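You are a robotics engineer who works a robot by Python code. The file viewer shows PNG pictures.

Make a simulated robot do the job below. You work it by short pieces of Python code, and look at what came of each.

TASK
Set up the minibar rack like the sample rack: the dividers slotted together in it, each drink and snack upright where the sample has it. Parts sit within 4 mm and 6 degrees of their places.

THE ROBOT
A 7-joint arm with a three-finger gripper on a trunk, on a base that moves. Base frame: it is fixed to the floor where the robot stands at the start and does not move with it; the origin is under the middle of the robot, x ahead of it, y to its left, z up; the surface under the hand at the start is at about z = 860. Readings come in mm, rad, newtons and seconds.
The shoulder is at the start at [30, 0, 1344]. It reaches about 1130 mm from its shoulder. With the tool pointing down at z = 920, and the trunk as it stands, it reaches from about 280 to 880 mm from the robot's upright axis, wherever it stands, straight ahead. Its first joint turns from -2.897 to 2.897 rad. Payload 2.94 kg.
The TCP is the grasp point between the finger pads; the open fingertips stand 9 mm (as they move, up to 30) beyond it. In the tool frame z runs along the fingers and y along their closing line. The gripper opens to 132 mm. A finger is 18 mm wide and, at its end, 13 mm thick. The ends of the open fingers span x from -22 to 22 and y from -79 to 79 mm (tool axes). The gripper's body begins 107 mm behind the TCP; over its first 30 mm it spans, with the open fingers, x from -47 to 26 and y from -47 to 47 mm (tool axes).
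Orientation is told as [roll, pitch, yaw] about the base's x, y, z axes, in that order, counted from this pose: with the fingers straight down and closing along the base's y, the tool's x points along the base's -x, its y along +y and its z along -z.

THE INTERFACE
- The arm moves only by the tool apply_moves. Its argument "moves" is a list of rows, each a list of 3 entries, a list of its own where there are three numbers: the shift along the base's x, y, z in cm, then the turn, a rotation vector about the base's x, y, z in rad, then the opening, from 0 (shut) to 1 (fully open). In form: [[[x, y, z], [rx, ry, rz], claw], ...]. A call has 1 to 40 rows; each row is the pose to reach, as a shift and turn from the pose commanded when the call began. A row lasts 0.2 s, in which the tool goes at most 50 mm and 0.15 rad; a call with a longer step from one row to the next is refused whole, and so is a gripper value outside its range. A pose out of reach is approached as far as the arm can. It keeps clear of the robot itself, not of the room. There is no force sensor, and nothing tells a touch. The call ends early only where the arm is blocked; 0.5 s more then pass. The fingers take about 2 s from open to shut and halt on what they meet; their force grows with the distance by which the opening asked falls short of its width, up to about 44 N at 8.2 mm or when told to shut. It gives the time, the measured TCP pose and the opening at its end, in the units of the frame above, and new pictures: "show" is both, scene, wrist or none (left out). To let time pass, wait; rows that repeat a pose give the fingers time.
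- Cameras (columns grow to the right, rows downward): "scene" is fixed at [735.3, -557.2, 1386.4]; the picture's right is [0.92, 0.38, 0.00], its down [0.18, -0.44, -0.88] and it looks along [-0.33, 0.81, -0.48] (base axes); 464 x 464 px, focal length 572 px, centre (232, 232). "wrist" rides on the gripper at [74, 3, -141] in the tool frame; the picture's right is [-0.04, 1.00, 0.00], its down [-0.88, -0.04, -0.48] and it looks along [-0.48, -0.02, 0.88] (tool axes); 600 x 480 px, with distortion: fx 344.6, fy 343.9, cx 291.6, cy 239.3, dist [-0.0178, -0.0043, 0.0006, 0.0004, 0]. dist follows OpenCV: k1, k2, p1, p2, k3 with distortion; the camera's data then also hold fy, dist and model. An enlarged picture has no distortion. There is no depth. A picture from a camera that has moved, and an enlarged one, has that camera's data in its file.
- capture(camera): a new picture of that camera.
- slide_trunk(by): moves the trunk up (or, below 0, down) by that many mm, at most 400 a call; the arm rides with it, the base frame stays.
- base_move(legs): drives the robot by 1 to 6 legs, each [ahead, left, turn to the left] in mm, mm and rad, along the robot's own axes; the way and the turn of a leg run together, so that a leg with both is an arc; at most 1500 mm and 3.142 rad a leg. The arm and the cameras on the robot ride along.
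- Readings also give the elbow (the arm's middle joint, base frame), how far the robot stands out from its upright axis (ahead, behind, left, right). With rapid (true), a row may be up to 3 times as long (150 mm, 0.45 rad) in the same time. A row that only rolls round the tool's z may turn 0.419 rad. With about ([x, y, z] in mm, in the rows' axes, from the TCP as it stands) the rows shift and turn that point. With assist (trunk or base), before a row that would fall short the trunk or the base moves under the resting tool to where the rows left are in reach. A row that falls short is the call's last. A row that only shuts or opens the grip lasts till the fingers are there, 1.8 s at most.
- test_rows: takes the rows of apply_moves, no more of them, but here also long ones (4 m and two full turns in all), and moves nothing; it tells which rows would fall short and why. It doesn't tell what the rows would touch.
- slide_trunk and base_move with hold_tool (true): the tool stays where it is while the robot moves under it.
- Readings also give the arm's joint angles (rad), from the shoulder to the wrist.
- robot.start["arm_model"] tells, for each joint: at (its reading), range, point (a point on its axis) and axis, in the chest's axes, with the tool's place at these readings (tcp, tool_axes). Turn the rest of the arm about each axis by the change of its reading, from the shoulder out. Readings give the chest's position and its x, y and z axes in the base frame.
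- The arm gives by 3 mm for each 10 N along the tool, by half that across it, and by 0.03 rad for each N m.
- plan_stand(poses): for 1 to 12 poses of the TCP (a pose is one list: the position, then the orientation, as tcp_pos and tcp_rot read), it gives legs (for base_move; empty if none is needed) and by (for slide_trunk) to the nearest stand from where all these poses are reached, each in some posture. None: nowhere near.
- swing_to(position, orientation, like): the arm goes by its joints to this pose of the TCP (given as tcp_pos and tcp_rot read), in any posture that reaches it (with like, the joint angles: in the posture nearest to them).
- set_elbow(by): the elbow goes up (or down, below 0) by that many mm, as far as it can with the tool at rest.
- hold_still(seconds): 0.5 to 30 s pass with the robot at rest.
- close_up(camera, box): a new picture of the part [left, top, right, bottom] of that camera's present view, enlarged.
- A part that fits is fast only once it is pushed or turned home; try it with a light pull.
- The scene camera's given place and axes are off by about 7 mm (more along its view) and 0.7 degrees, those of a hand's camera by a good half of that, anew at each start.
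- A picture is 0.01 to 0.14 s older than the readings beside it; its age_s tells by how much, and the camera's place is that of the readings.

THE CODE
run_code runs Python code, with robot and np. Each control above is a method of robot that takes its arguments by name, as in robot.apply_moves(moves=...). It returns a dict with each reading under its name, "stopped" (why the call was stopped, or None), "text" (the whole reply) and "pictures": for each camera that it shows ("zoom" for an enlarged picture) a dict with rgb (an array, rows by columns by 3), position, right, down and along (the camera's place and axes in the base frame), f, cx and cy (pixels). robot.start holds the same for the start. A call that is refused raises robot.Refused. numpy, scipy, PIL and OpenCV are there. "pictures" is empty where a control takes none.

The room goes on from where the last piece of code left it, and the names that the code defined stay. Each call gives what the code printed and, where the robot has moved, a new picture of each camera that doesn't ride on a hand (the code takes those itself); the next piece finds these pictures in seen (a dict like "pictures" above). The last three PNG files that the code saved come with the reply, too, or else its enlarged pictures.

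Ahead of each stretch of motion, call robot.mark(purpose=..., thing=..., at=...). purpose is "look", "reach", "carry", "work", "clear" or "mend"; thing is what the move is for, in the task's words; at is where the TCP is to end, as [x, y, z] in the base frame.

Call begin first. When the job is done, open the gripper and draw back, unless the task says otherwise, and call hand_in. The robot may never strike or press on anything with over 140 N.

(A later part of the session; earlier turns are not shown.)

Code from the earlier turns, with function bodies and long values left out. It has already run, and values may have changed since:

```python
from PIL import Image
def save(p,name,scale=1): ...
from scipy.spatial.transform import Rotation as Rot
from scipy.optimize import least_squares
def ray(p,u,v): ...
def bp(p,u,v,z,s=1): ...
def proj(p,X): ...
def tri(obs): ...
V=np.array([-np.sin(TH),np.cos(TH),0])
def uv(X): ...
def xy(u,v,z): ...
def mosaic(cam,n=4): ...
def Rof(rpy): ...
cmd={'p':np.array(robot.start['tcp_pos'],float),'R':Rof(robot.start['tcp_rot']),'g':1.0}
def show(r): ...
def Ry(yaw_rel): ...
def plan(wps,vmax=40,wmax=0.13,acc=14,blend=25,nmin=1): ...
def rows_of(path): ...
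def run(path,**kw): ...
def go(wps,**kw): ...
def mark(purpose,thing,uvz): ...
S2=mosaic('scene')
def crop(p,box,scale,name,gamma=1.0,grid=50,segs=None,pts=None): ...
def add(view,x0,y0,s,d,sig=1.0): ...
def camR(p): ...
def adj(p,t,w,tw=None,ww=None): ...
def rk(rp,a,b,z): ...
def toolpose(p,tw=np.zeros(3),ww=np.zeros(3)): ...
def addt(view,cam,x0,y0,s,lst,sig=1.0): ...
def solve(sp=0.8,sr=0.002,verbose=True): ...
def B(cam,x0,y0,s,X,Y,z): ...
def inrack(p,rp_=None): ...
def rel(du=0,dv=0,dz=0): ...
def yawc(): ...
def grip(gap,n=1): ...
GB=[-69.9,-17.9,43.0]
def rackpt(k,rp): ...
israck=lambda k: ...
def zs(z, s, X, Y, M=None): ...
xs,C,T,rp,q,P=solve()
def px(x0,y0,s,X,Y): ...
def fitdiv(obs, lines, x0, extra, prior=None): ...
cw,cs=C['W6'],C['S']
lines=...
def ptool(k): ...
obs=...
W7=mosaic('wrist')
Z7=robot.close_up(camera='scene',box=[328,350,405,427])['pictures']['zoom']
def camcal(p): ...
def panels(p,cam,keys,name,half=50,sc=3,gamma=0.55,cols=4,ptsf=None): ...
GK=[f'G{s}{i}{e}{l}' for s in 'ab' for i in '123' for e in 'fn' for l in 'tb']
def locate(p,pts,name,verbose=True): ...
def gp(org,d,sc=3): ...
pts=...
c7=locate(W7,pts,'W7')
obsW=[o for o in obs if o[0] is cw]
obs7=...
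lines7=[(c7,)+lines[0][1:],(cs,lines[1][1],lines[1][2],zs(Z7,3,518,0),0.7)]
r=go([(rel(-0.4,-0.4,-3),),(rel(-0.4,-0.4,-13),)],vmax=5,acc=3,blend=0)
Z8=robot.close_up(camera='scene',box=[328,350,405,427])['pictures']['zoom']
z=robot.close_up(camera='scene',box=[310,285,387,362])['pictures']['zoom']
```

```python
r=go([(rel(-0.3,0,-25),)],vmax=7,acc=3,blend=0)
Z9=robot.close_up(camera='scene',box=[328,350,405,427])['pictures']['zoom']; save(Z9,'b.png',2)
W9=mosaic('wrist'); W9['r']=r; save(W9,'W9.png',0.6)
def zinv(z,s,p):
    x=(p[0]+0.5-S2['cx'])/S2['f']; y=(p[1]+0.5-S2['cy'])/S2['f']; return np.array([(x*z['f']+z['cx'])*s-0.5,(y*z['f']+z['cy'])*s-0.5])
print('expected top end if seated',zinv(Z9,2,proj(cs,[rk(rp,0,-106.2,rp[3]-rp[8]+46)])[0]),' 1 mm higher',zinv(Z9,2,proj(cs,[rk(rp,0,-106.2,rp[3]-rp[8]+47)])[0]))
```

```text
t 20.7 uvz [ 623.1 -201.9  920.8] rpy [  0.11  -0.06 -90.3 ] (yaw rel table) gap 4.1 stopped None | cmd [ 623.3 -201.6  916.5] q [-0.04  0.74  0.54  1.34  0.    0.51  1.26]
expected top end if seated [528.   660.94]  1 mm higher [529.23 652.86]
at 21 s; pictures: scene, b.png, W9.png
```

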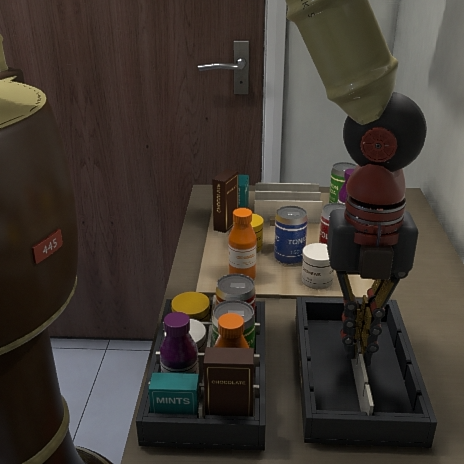

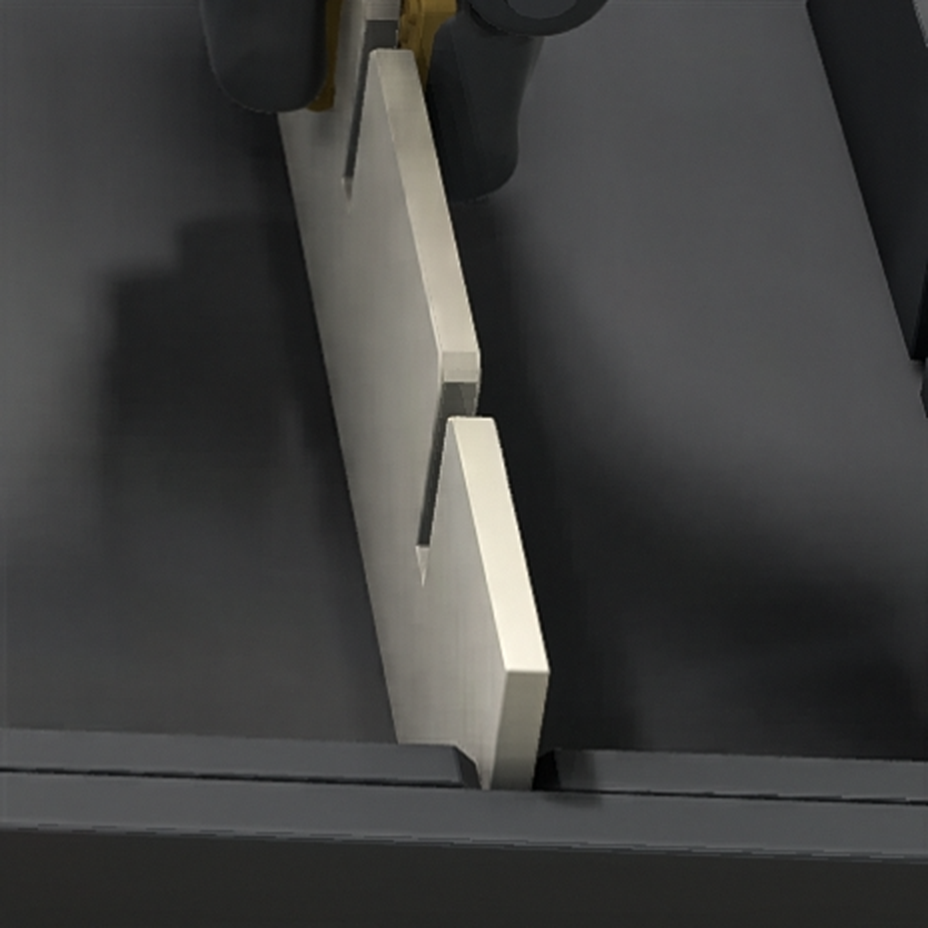

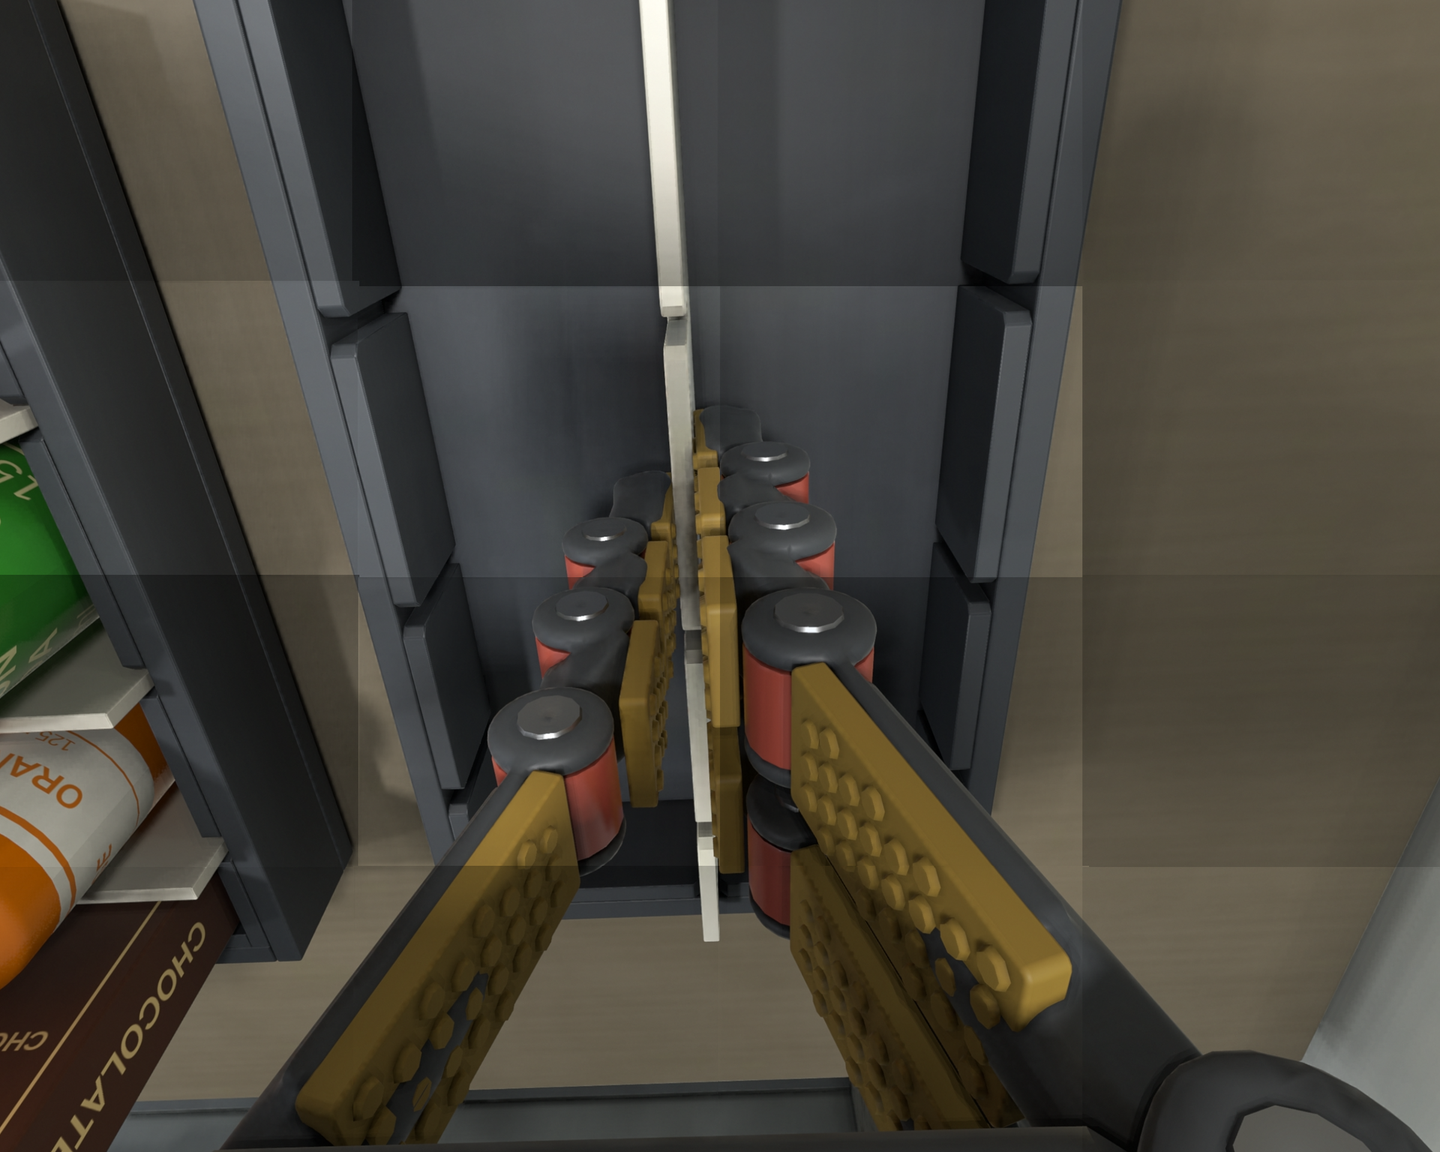

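```python
def cdiv(i):
    a=uv((P[f'c{i}an']+P[f'c{i}af'])/2); b=uv((P[f'c{i}bn']+P[f'c{i}bf'])/2); d=(b-a)/np.linalg.norm(b-a)
    return (a+b)/2-28*d,np.degrees(np.arctan2(d[1],d[0])),np.linalg.norm(b-a)
for i in (1,2,3): print(cdiv(i))
g,yw,_=cdiv(1)
tg=(g[0]-0.0,g[1]-1.6,917.5)
mark('clear','long divider',rel(0,0,60))
r=run([(cmd['p']+[0,0,1.0],cmd['R'],22/132.)]*3)
mark('reach','cross divider',tg)
r=go([(rel(0,0,50),),((618,-170,1015),-85),((tg[0]+6,tg[1]-30,1015),yw-0.1),((tg[0],tg[1],975),yw-0.1),(tg,yw-0.1,18)],vmax=42,acc=9,blend=25)
W10=mosaic('wrist'); W10['r']=r; save(W10,'W10.png',0.6)
S10=mosaic('scene'); crop(S10,(1170,1170,1770,1800),2,'a.png',0.6)
```

```text
(array([523.5 , 204.62, 913.2 ]), np.float64(-0.6703788212306697), np.float64(126.80994448948532))
(array([523.97, 244.73, 913.28]), np.float64(-0.6937971754523818), np.float64(126.78168012349013))
(array([524.43, 284.77, 913.16]), np.float64(-0.6397995952776694), np.float64(126.80799330204712))
t 21.7 uvz [ 622.9 -202.2  918.5] rpy [  0.11  -0.17 -90.3 ] (yaw rel table) gap 21.9 stopped None | cmd [ 623.3 -201.6  917.5] q [-0.04  0.74  0.54  1.35  0.    0.5   1.26]
t 26.4 uvz [522.  206.4 920.6] rpy [-0.06 -0.06 -0.63] (yaw rel table) gap 18.7 stopped None | cmd [523.5 203.  917.5] q [-0.76  0.6   0.66  1.53  0.    0.34  0.42]
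at 26 s; pictures: scene, W10.png, a.png
```

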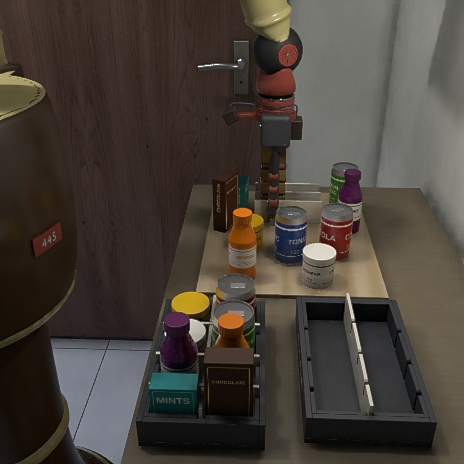

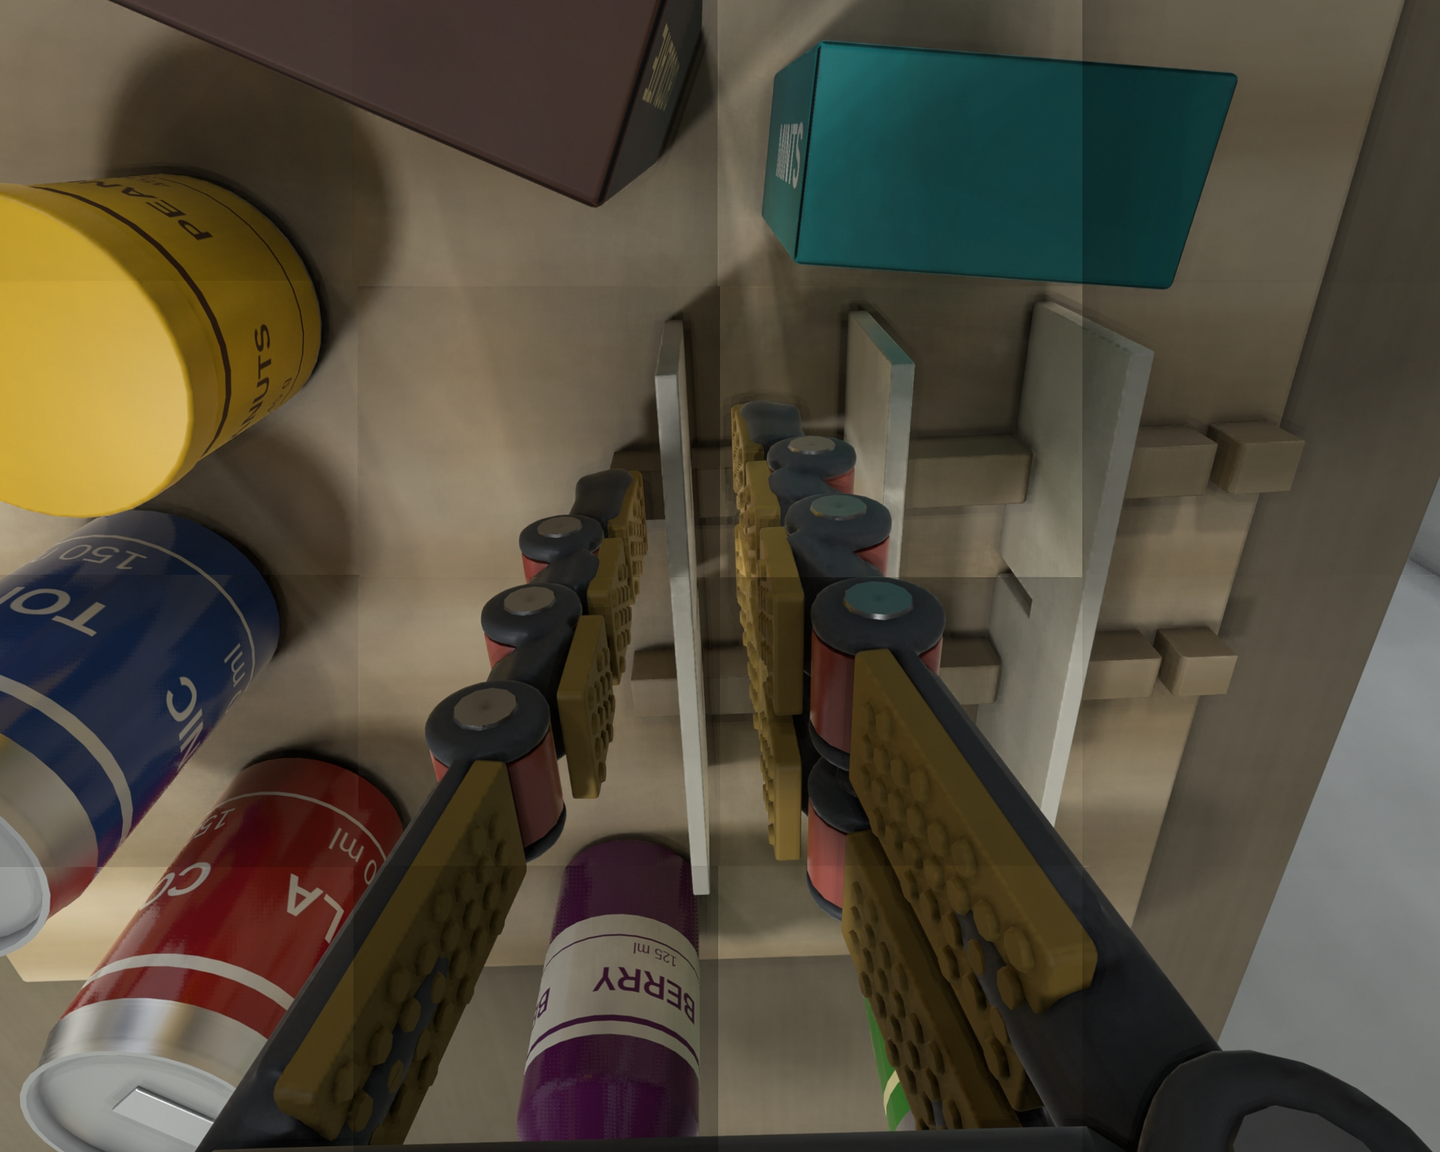

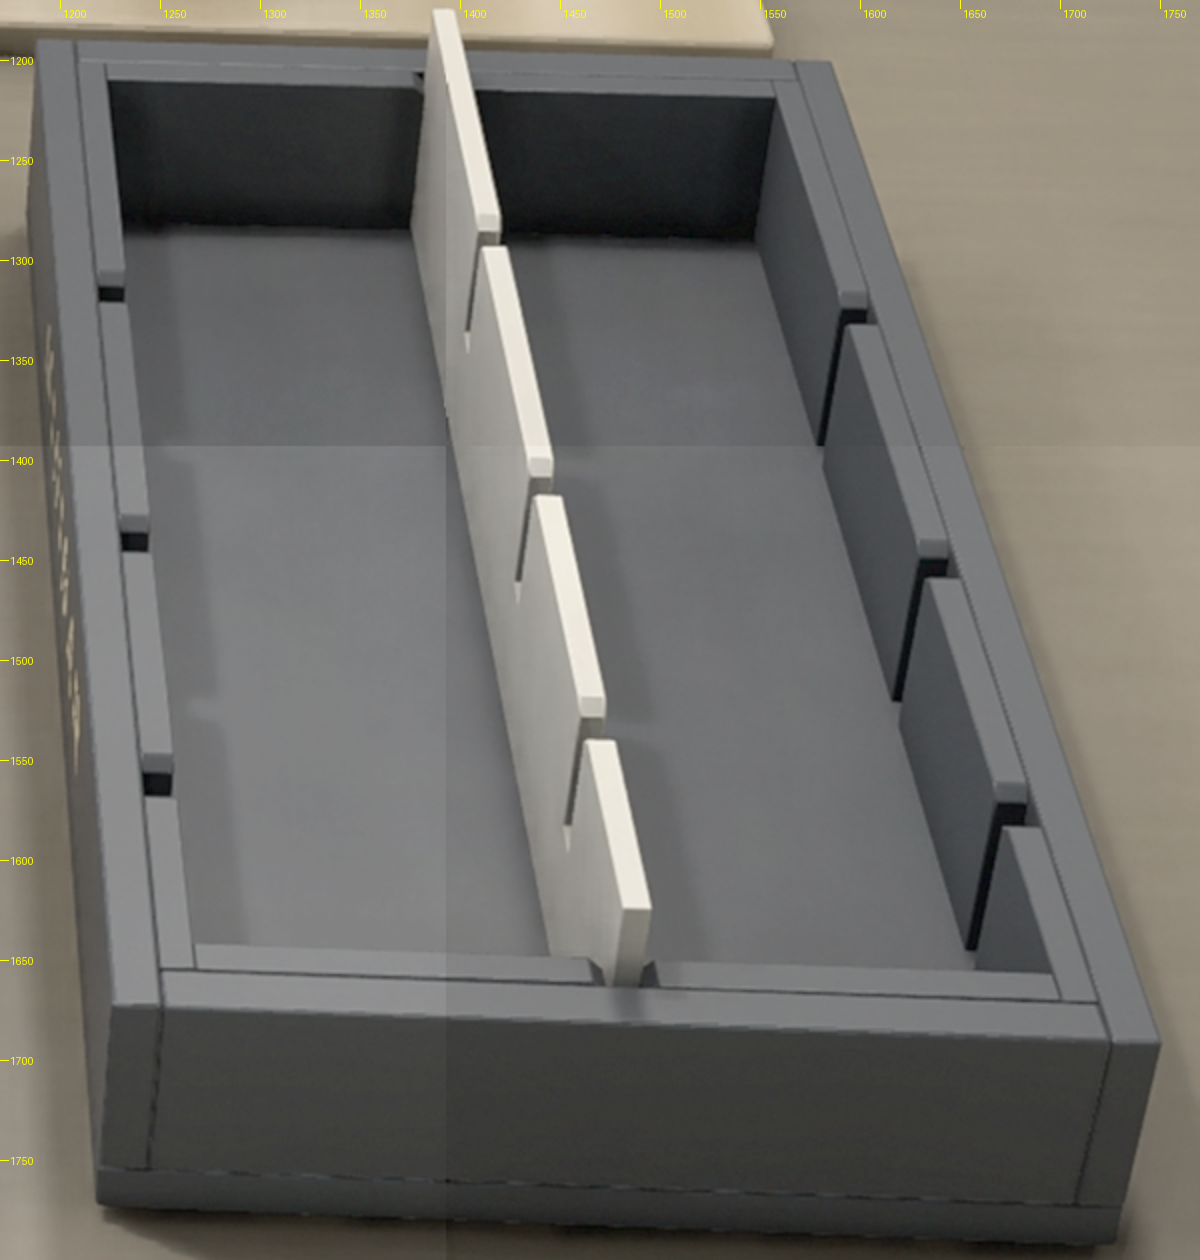

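```python
r=run([(cmd['p']-1.3*V,cmd['R'],10/132.)]+[(cmd['p']-1.3*V,cmd['R'],0.)]*3)
if 2<r['finger_gap']<6:
    t=uv(rk(rp,-29.2,GB[2],0)); ry=np.degrees(rp[2])
    mark('carry','cross divider',(t[0],t[1],921))
    r=go([(rel(0,0,50),),(rel(4,-8,115),),((t[0]+0.5,t[1]+20,1032),ry),((t[0]+0.8,t[1]-0.1,1005),ry-0.1),((t[0]+0.8,t[1]-0.1,971),ry-0.1)],vmax=42,acc=9,blend=25)
    W11=mosaic('wrist'); W11['r']=r; save(W11,'W11.png',0.6)
    Z11=robot.close_up(camera='scene',box=[300,270,410,380])['pictures']['zoom']; save(Z11,'b.png',3)
```

```text
t 28.1 uvz [522.7 204.3 921.7] rpy [-0.06  0.06 -0.63] (yaw rel table) gap 4.1 stopped None | cmd [523.5 201.7 917.5] q [-0.76  0.6   0.66  1.53  0.    0.35  0.41]
t 32.0 uvz [ 593.5 -162.   972.1] rpy [-0.06  0.06 -0.63] (yaw rel table) gap 4.1 stopped None | cmd [ 594.4 -160.3  971. ] q [-0.09  0.58  0.59  1.47  0.    0.49 -0.25]
at 32 s; pictures: scene, W11.png, b.png
```

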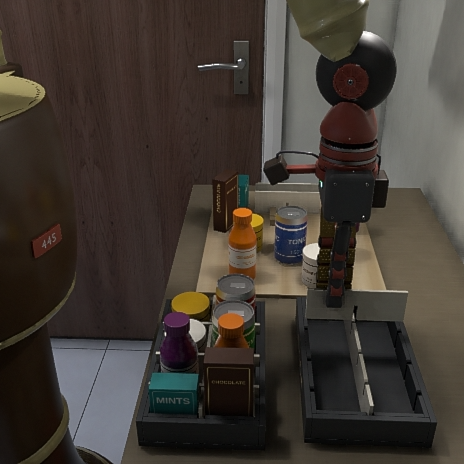

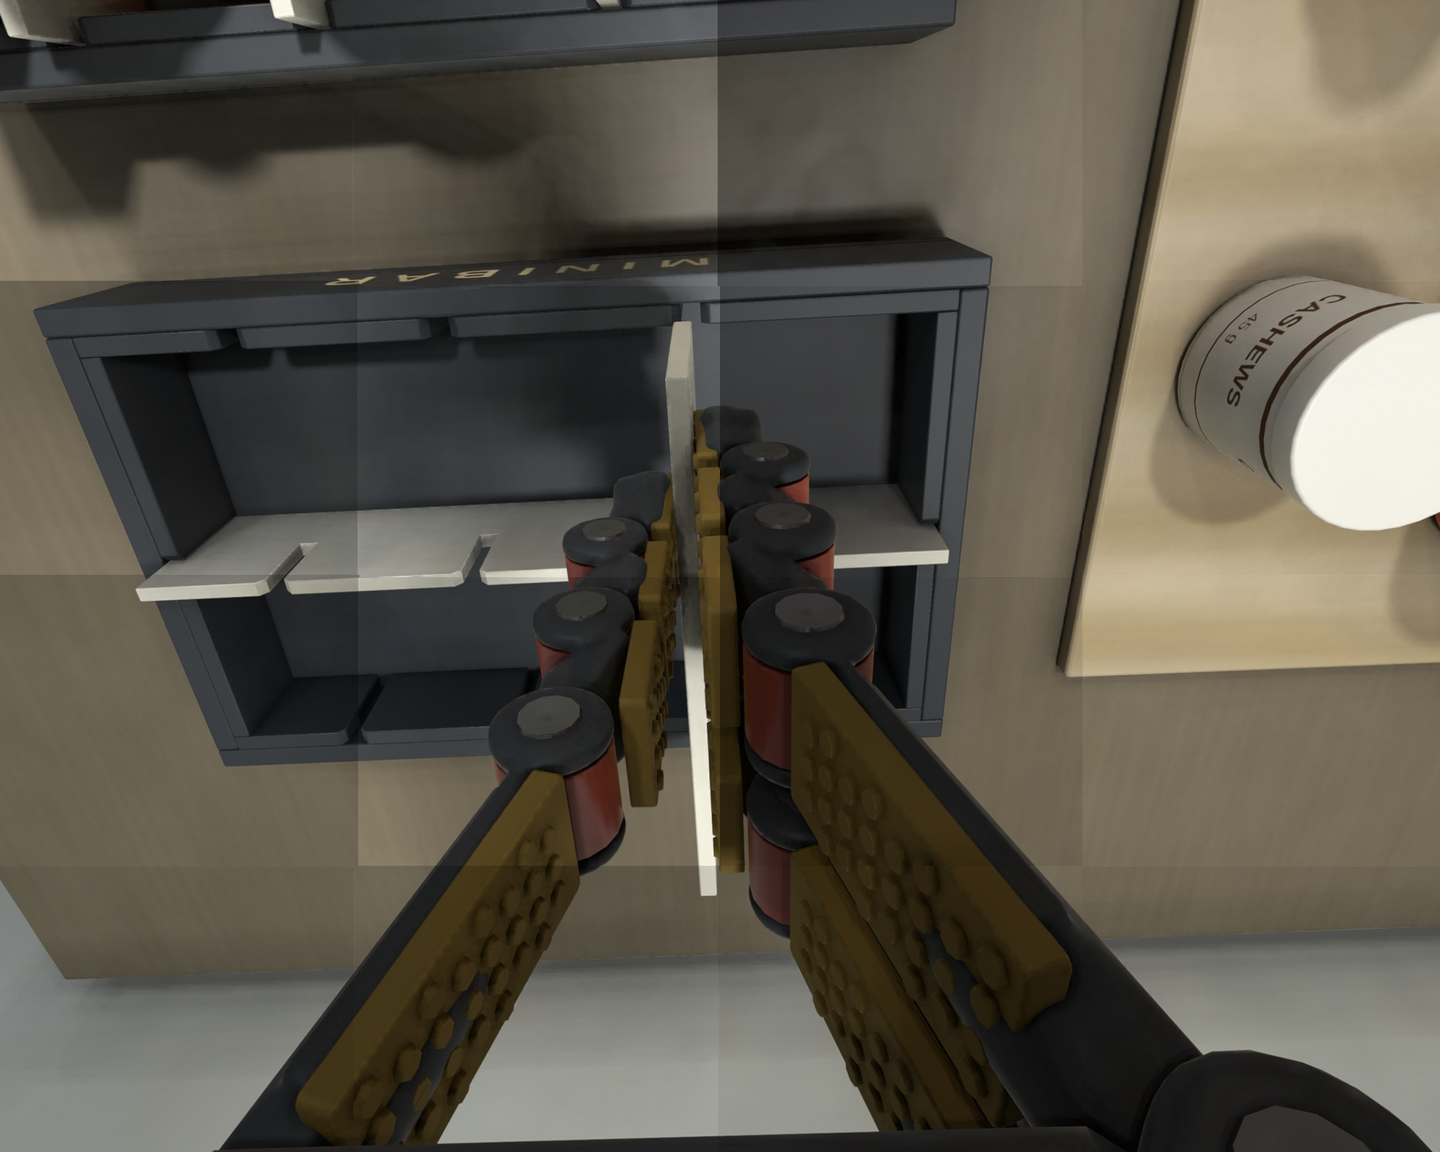

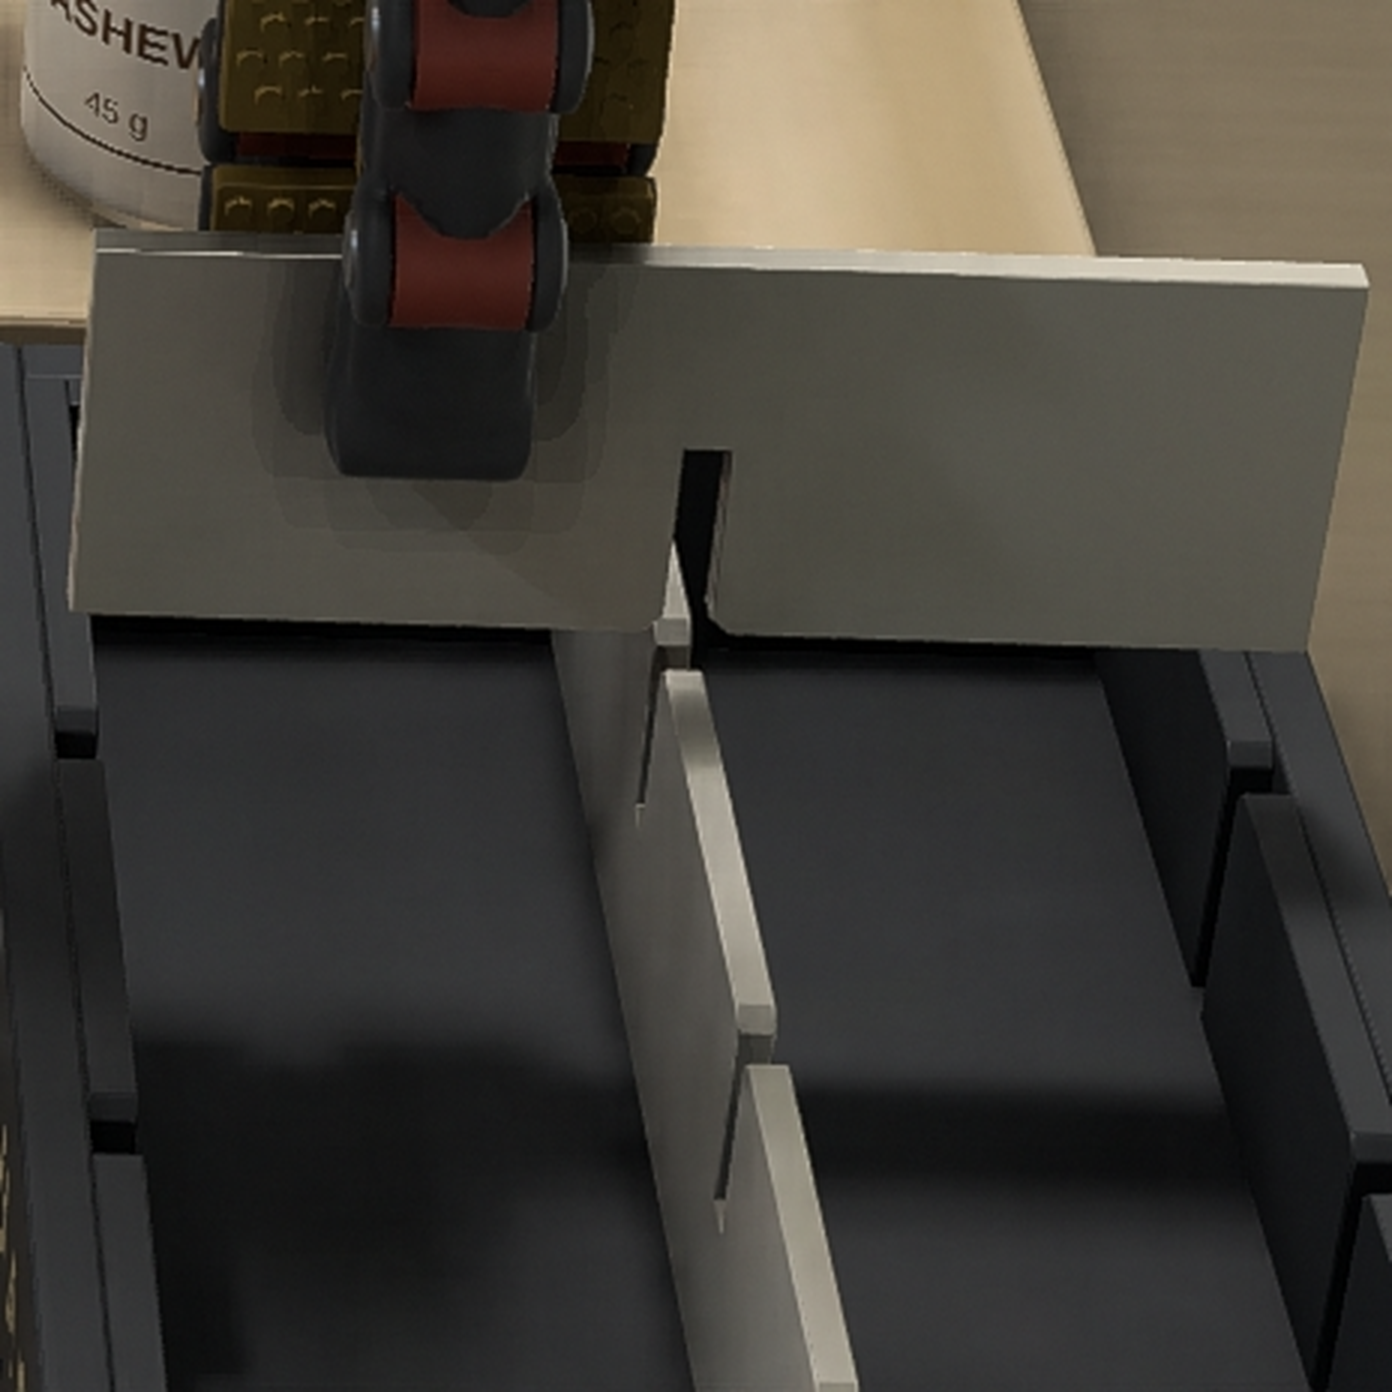

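```python
def rackpanels(Wk,name):
    c=camcal(Wk); keys=['M_an','M_af','M_bn','M_bf']
    im=Image.new('RGB',(1380,920)); org=[]
    cen=[np.round(proj(c,rackpt(k,rp))[0]).astype(int) for k in keys]+[np.array([1130,585]),np.array([1180,1460])]
    for i,cc in enumerate(cen):
        x0,y0=int(cc[0]-75),int(cc[1]-75); org.append((x0,y0))
        im.paste(crop(Wk,(x0,y0,x0+150,y0+150),3,None,0.55 if i<4 else 0.9,grid=0),((i%3)*460,(i//3)*460))
    im.save(name); print(org); return org
def pp(org,X,Y):
    i=int(X//460)+3*int(Y//460); return px(org[i][0],org[i][1],3,X%460,Y%460)
org=rackpanels(W11,'a.png')
```

```text
[(43, 479), (1523, 398), (321, 1168), (1458, 1119), (1055, 510), (1105, 1385)]
at 32 s; pictures: a.png
```

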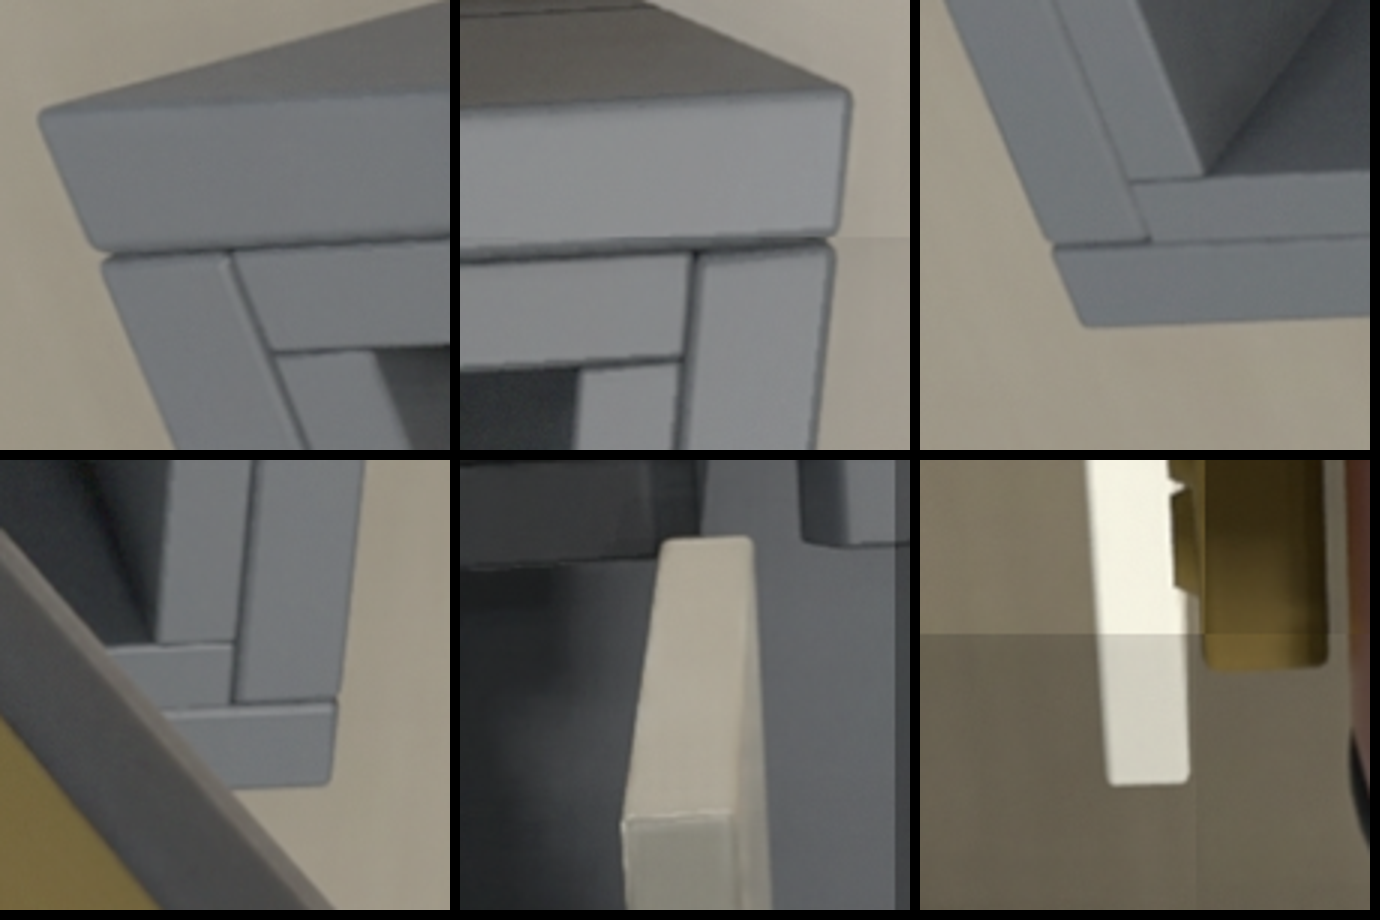

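```python
def rackloc(Wk,org,d,name): return locate(Wk,[(rackpt(k,rp),pp(org,*v)) for k,v in d.items()],name)
def crossfit(c,org,wp,Zk,sp,gi,sc=3):
    ob=[(c,lambda e:(-e[0],0,-e[1]),pp(org,*wp[0]),1),(c,lambda e:(-e[0],0,0),pp(org,*wp[1]),1),(c,lambda e:(e[0],0,0),pp(org,*wp[2]),1)]
    fs=[lambda e:(-e[0],-2,0),lambda e:(e[0],-2,0),lambda e:(-e[0],-2,-e[1]),lambda e:(e[0],-2,-e[1])]
    ob+=[(C['S'],f,zs(Zk,sc,*v),0.7) for f,v in zip(fs,sp) if v is not None]
    x=fitdiv(ob,[],[0,GB[gi],965,0,0,0],[63.3,46]); 
    Rr=Rot.from_rotvec(x[3:6]/1000); bot=Rr.apply([0,0,-x[7]])+x[:3]
    print('bottom centre a,b-err,z',bot-[0,GB[gi],0]); return x
c11=rackloc(W11,org,dict(O_an=(36,112),M_an=(231,250),I_an=(372,349),O_af=(853,88),M_af=(696,250),I_af=(583,366),O_bn=(1084,328),M_bn=(1153,241),I_bn=(1203,175),O_bf=(330,785),M_bf=(234,704),I_bf=(159,644)),'W11')
x=crossfit(c11,org,[(707,538),(677,817),(1149,784)],Z11,[(99,252),(1368,289),(75,610),(1307,652)],2)
print('long divider ends',inrack(B(c11,0,0,0.6,139,595,913.3)),inrack(B(c11,0,0,0.6,948,556,913.3)))
```

```text
corr [-0.89 -0.65 -0.7  -0.18 -1.72  0.11] rms 0.5441205847598888 max 0.8964576048322215
W11 tool [ 593.14 -161.82  971.88] [ 0.    0.01 -0.65] in rack [-29.7   41.37 971.88]
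res [ 0.2  1.1 -0.1 -0.3 -0.2 -0.9 -0.2 -0.8  1.1 -0.5 -1.1  0.7 -0.2 -0.3]
pos [ -0.11  41.05 963.93] [0.1  0.09 0.15] rot mrad [ 4.49  1.81 -4.67] [3.45 1.69 1.31] extra [63.3  45.55] [0.08 0.25]
bottom centre a,b-err,z [ -0.19  -1.75 918.38]
long divider ends [   0.31 -106.67  913.3 ] [  0.03 106.3  913.3 ]
at 32 s; pictures: none, as the robot has not moved
```

```python
y2=yawc()+0.27
r=go([(rel(0.2,1.7,-2),y2),(rel(0.2,1.7,-25),y2)],vmax=6,acc=3,blend=0)
def checkcross(box,gi,zt,name='b.png'):
    Zk=robot.close_up(camera='scene',box=box)['pictures']['zoom']; save(Zk,name,3)
    print('expected top corners',[zinv(Zk,3,proj(C['S'],[rk(rp,s*63.3,GB[gi]-2,zt)])[0]) for s in (-1,1)]); return Zk
Z12=checkcross([300,270,410,380],2,963.9-25)
```

```text
t 33.5 uvz [ 595.1 -159.   949.4] rpy [-0.11 -0.46 -0.23] (yaw rel table) gap 4.1 stopped None | cmd [ 594.6 -158.6  946. ] q [-0.09  0.62  0.61  1.45  0.    0.45 -0.26]
expected top corners [array([ 84.61, 443.39]), array([1332.32,  476.71])]
at 34 s; pictures: scene, b.png
```

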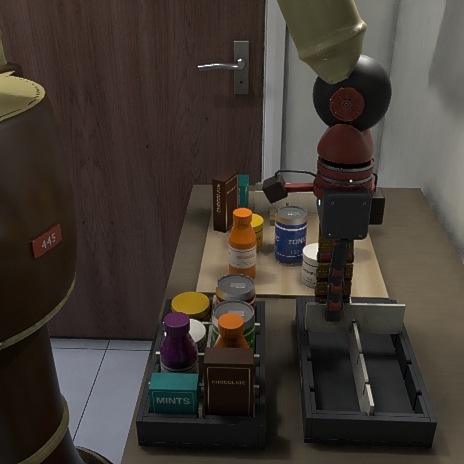

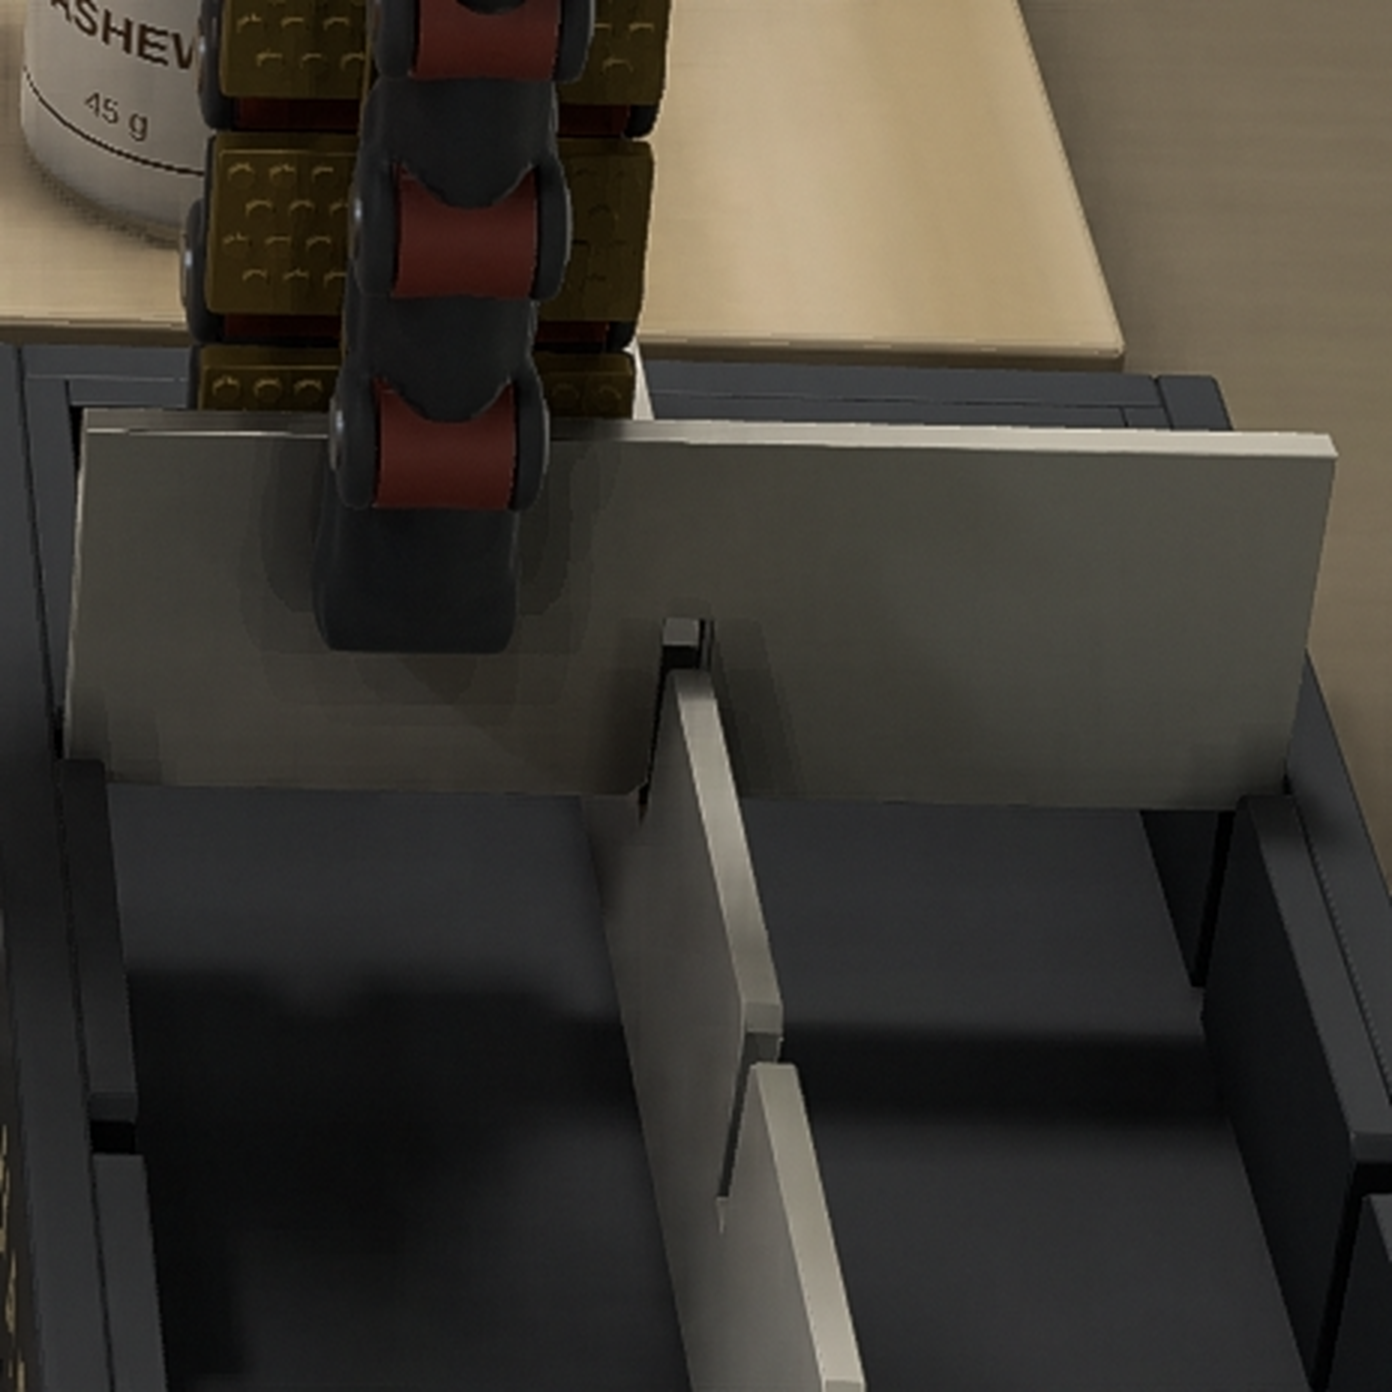

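```python
W12=mosaic('wrist'); W12['r']=r
crop(W12,(900,380,1400,780),2.5,'a.png',0.6)
z=robot.close_up(camera='scene',box=[370,295,420,345])['pictures']['zoom']
im=Image.new('RGB',(1400,700)); im.paste(crop(z,(0,0,464,464),1.5,None,0.6,grid=0),(700,0))
z=robot.close_up(camera='scene',box=[290,295,340,345])['pictures']['zoom']; im.paste(crop(z,(0,0,464,464),1.5,None,0.6,grid=0),(0,0)); im.save('b.png')
org=rackpanels(W12,'c.png')
```

```text
[(-94, 505), (1563, 422), (242, 1245), (1478, 1199), (1055, 510), (1105, 1385)]
at 34 s; pictures: a.png, b.png, c.png
```

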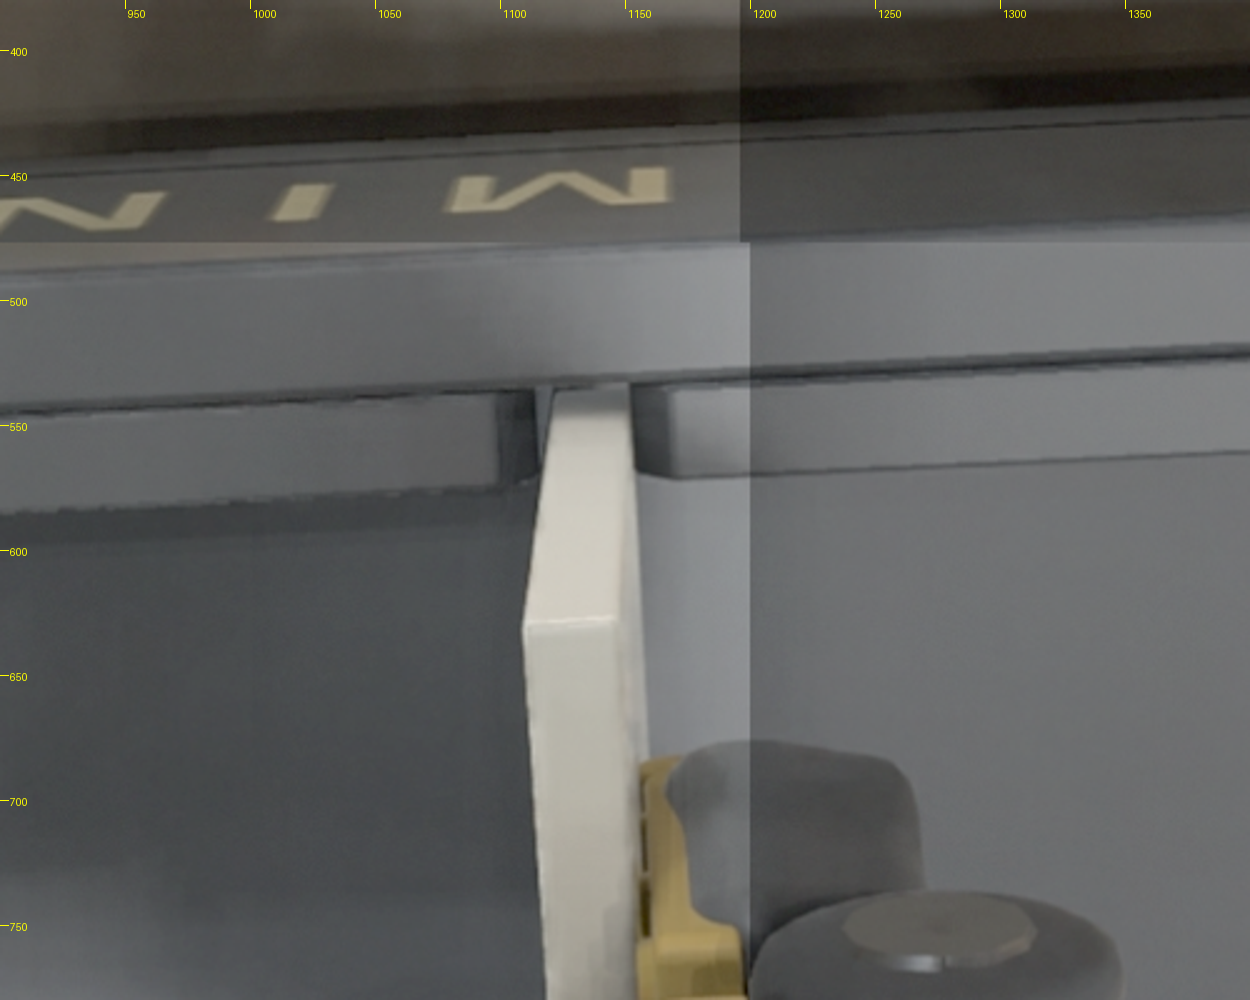

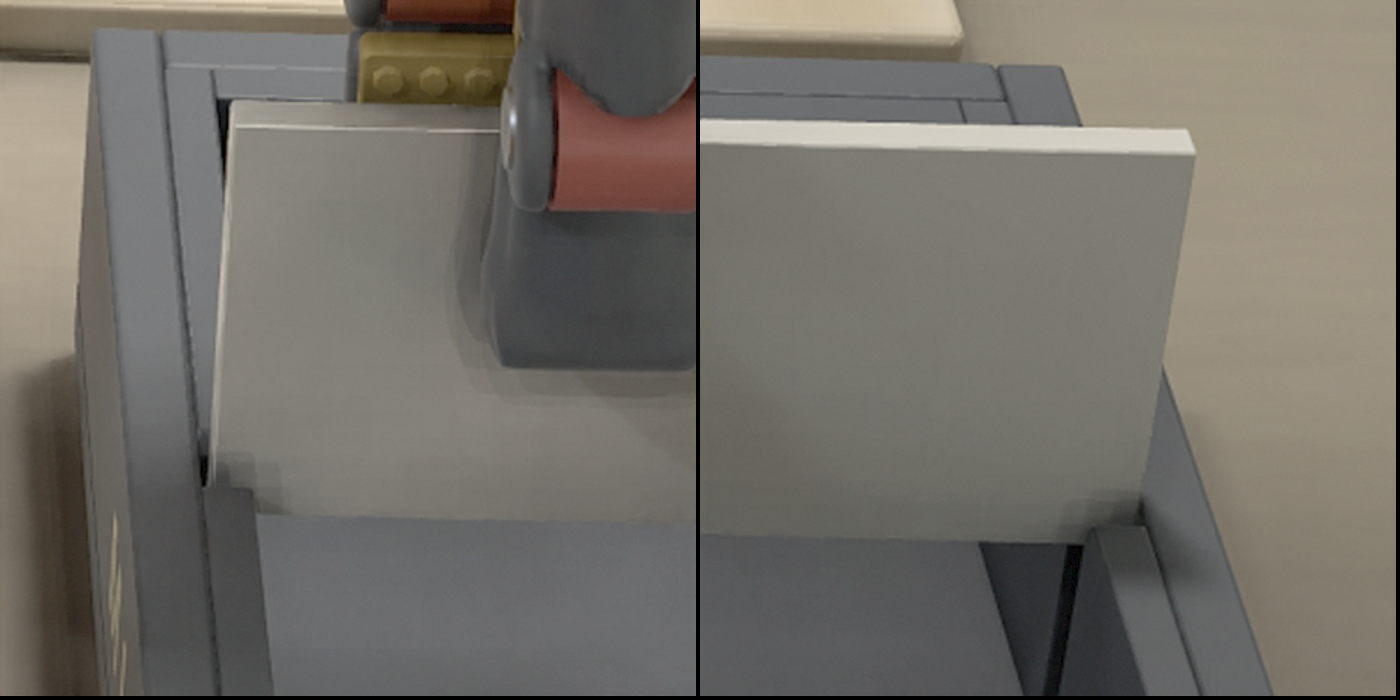

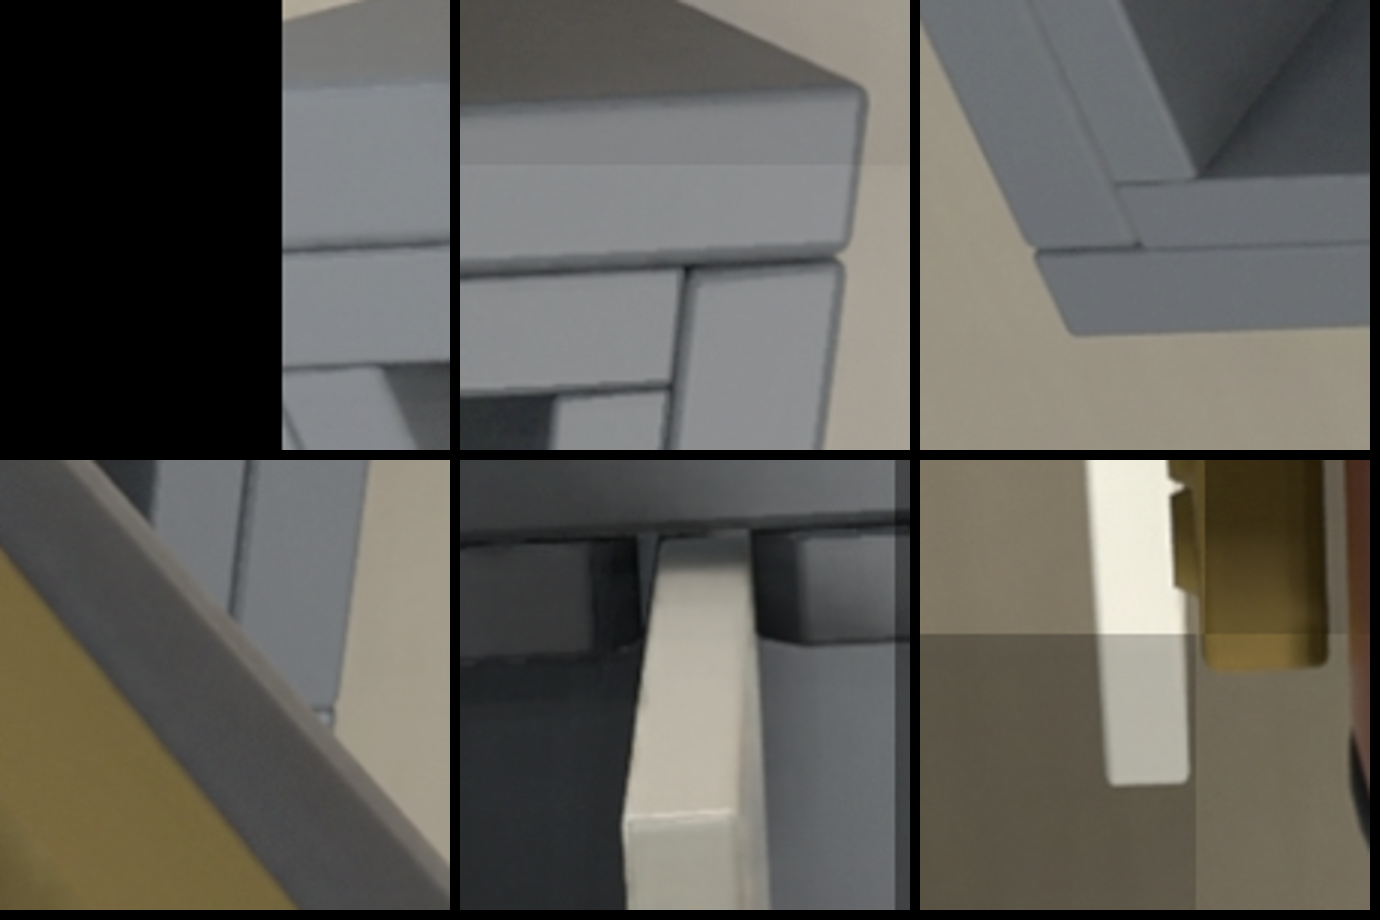

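```python
pts=[(rackpt(k,rp),pp(org,*v)) for k,v in dict(I_an=(381,366),O_af=(869,87),M_af=(688,265),I_af=(557,394),O_bn=(1072,337),M_bn=(1141,246),I_bn=(1196,179)).items()]
pts+=[(rk(rp,rp[4]-rp[6],rp[5],rp[3]),pp(org,335,707))]+[(rackpt(k,rp),px(900,380,2.5,*v)) for k,v in dict(Ga3nt=(499,486),Ga3ft=(675,479)).items()]
c12=locate(W12,pts,'W12')
x=crossfit(c12,org,[(707,538),(677,817),(1149,784)],Z12,[(88,431),(1337,457),None,None],2)
for X,Y in [(110,784),(600,794),(760,798),(1230,810)]:
    o,d=ray(C['S'],*zs(Z12,3,X,Y)); n=rk(rp,0,1,0)-rk(rp,0,0,0); t=((rk(rp,0,x[1]-2,0)-o)@n)/(d@n); print('bottom edge',inrack(uv(o+t*d)))
```

```text
corr [-1.35 -0.35 -0.71  1.33 -1.73  1.77] rms 0.6766983764999606 max 1.2782434565087897
W12 tool [ 593.57 -159.7   948.46] [-0.   -0.39 -0.3 ] in rack [-29.28  43.5  948.46]
res [ 0.   0.  -0.  -0.2 -0.1 -0.3  0.5 -0.1  0.4 -0.4]
pos [  0.37  43.36 940.75] [0.12 0.09 0.17] rot mrad [ 3.23 -6.65  1.61] [3.7  2.71 1.37] extra [63.27 46.66] [0.12 1.05]
bottom centre a,b-err,z [  0.68   0.51 894.09]
bottom edge [-58.11  41.36 894.59]
bottom edge [ -6.76  41.36 895.15]
bottom edge [  9.94  41.36 895.24]
bottom edge [ 58.76  41.36 895.45]
at 34 s; pictures: none, as the robot has not moved
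```

```python
r=go([(rel(-0.6,-0.6,-1),),(rel(-0.6,-0.6,-12),)],vmax=4,acc=2,blend=0)
Z13=checkcross([300,270,410,380],2,963.9-37)
```

```text
t 34.7 uvz [ 593.1 -158.7  936.3] rpy [ 0.   -0.29 -0.29] (yaw rel table) gap 4.1 stopped None | cmd [ 594.  -159.2  934. ] q [-0.09  0.64  0.61  1.44 -0.    0.44 -0.25]
expected top corners [array([ 78.06, 537.75]), array([1316.03,  571.62])]
at 35 s; pictures: scene, b.png
```

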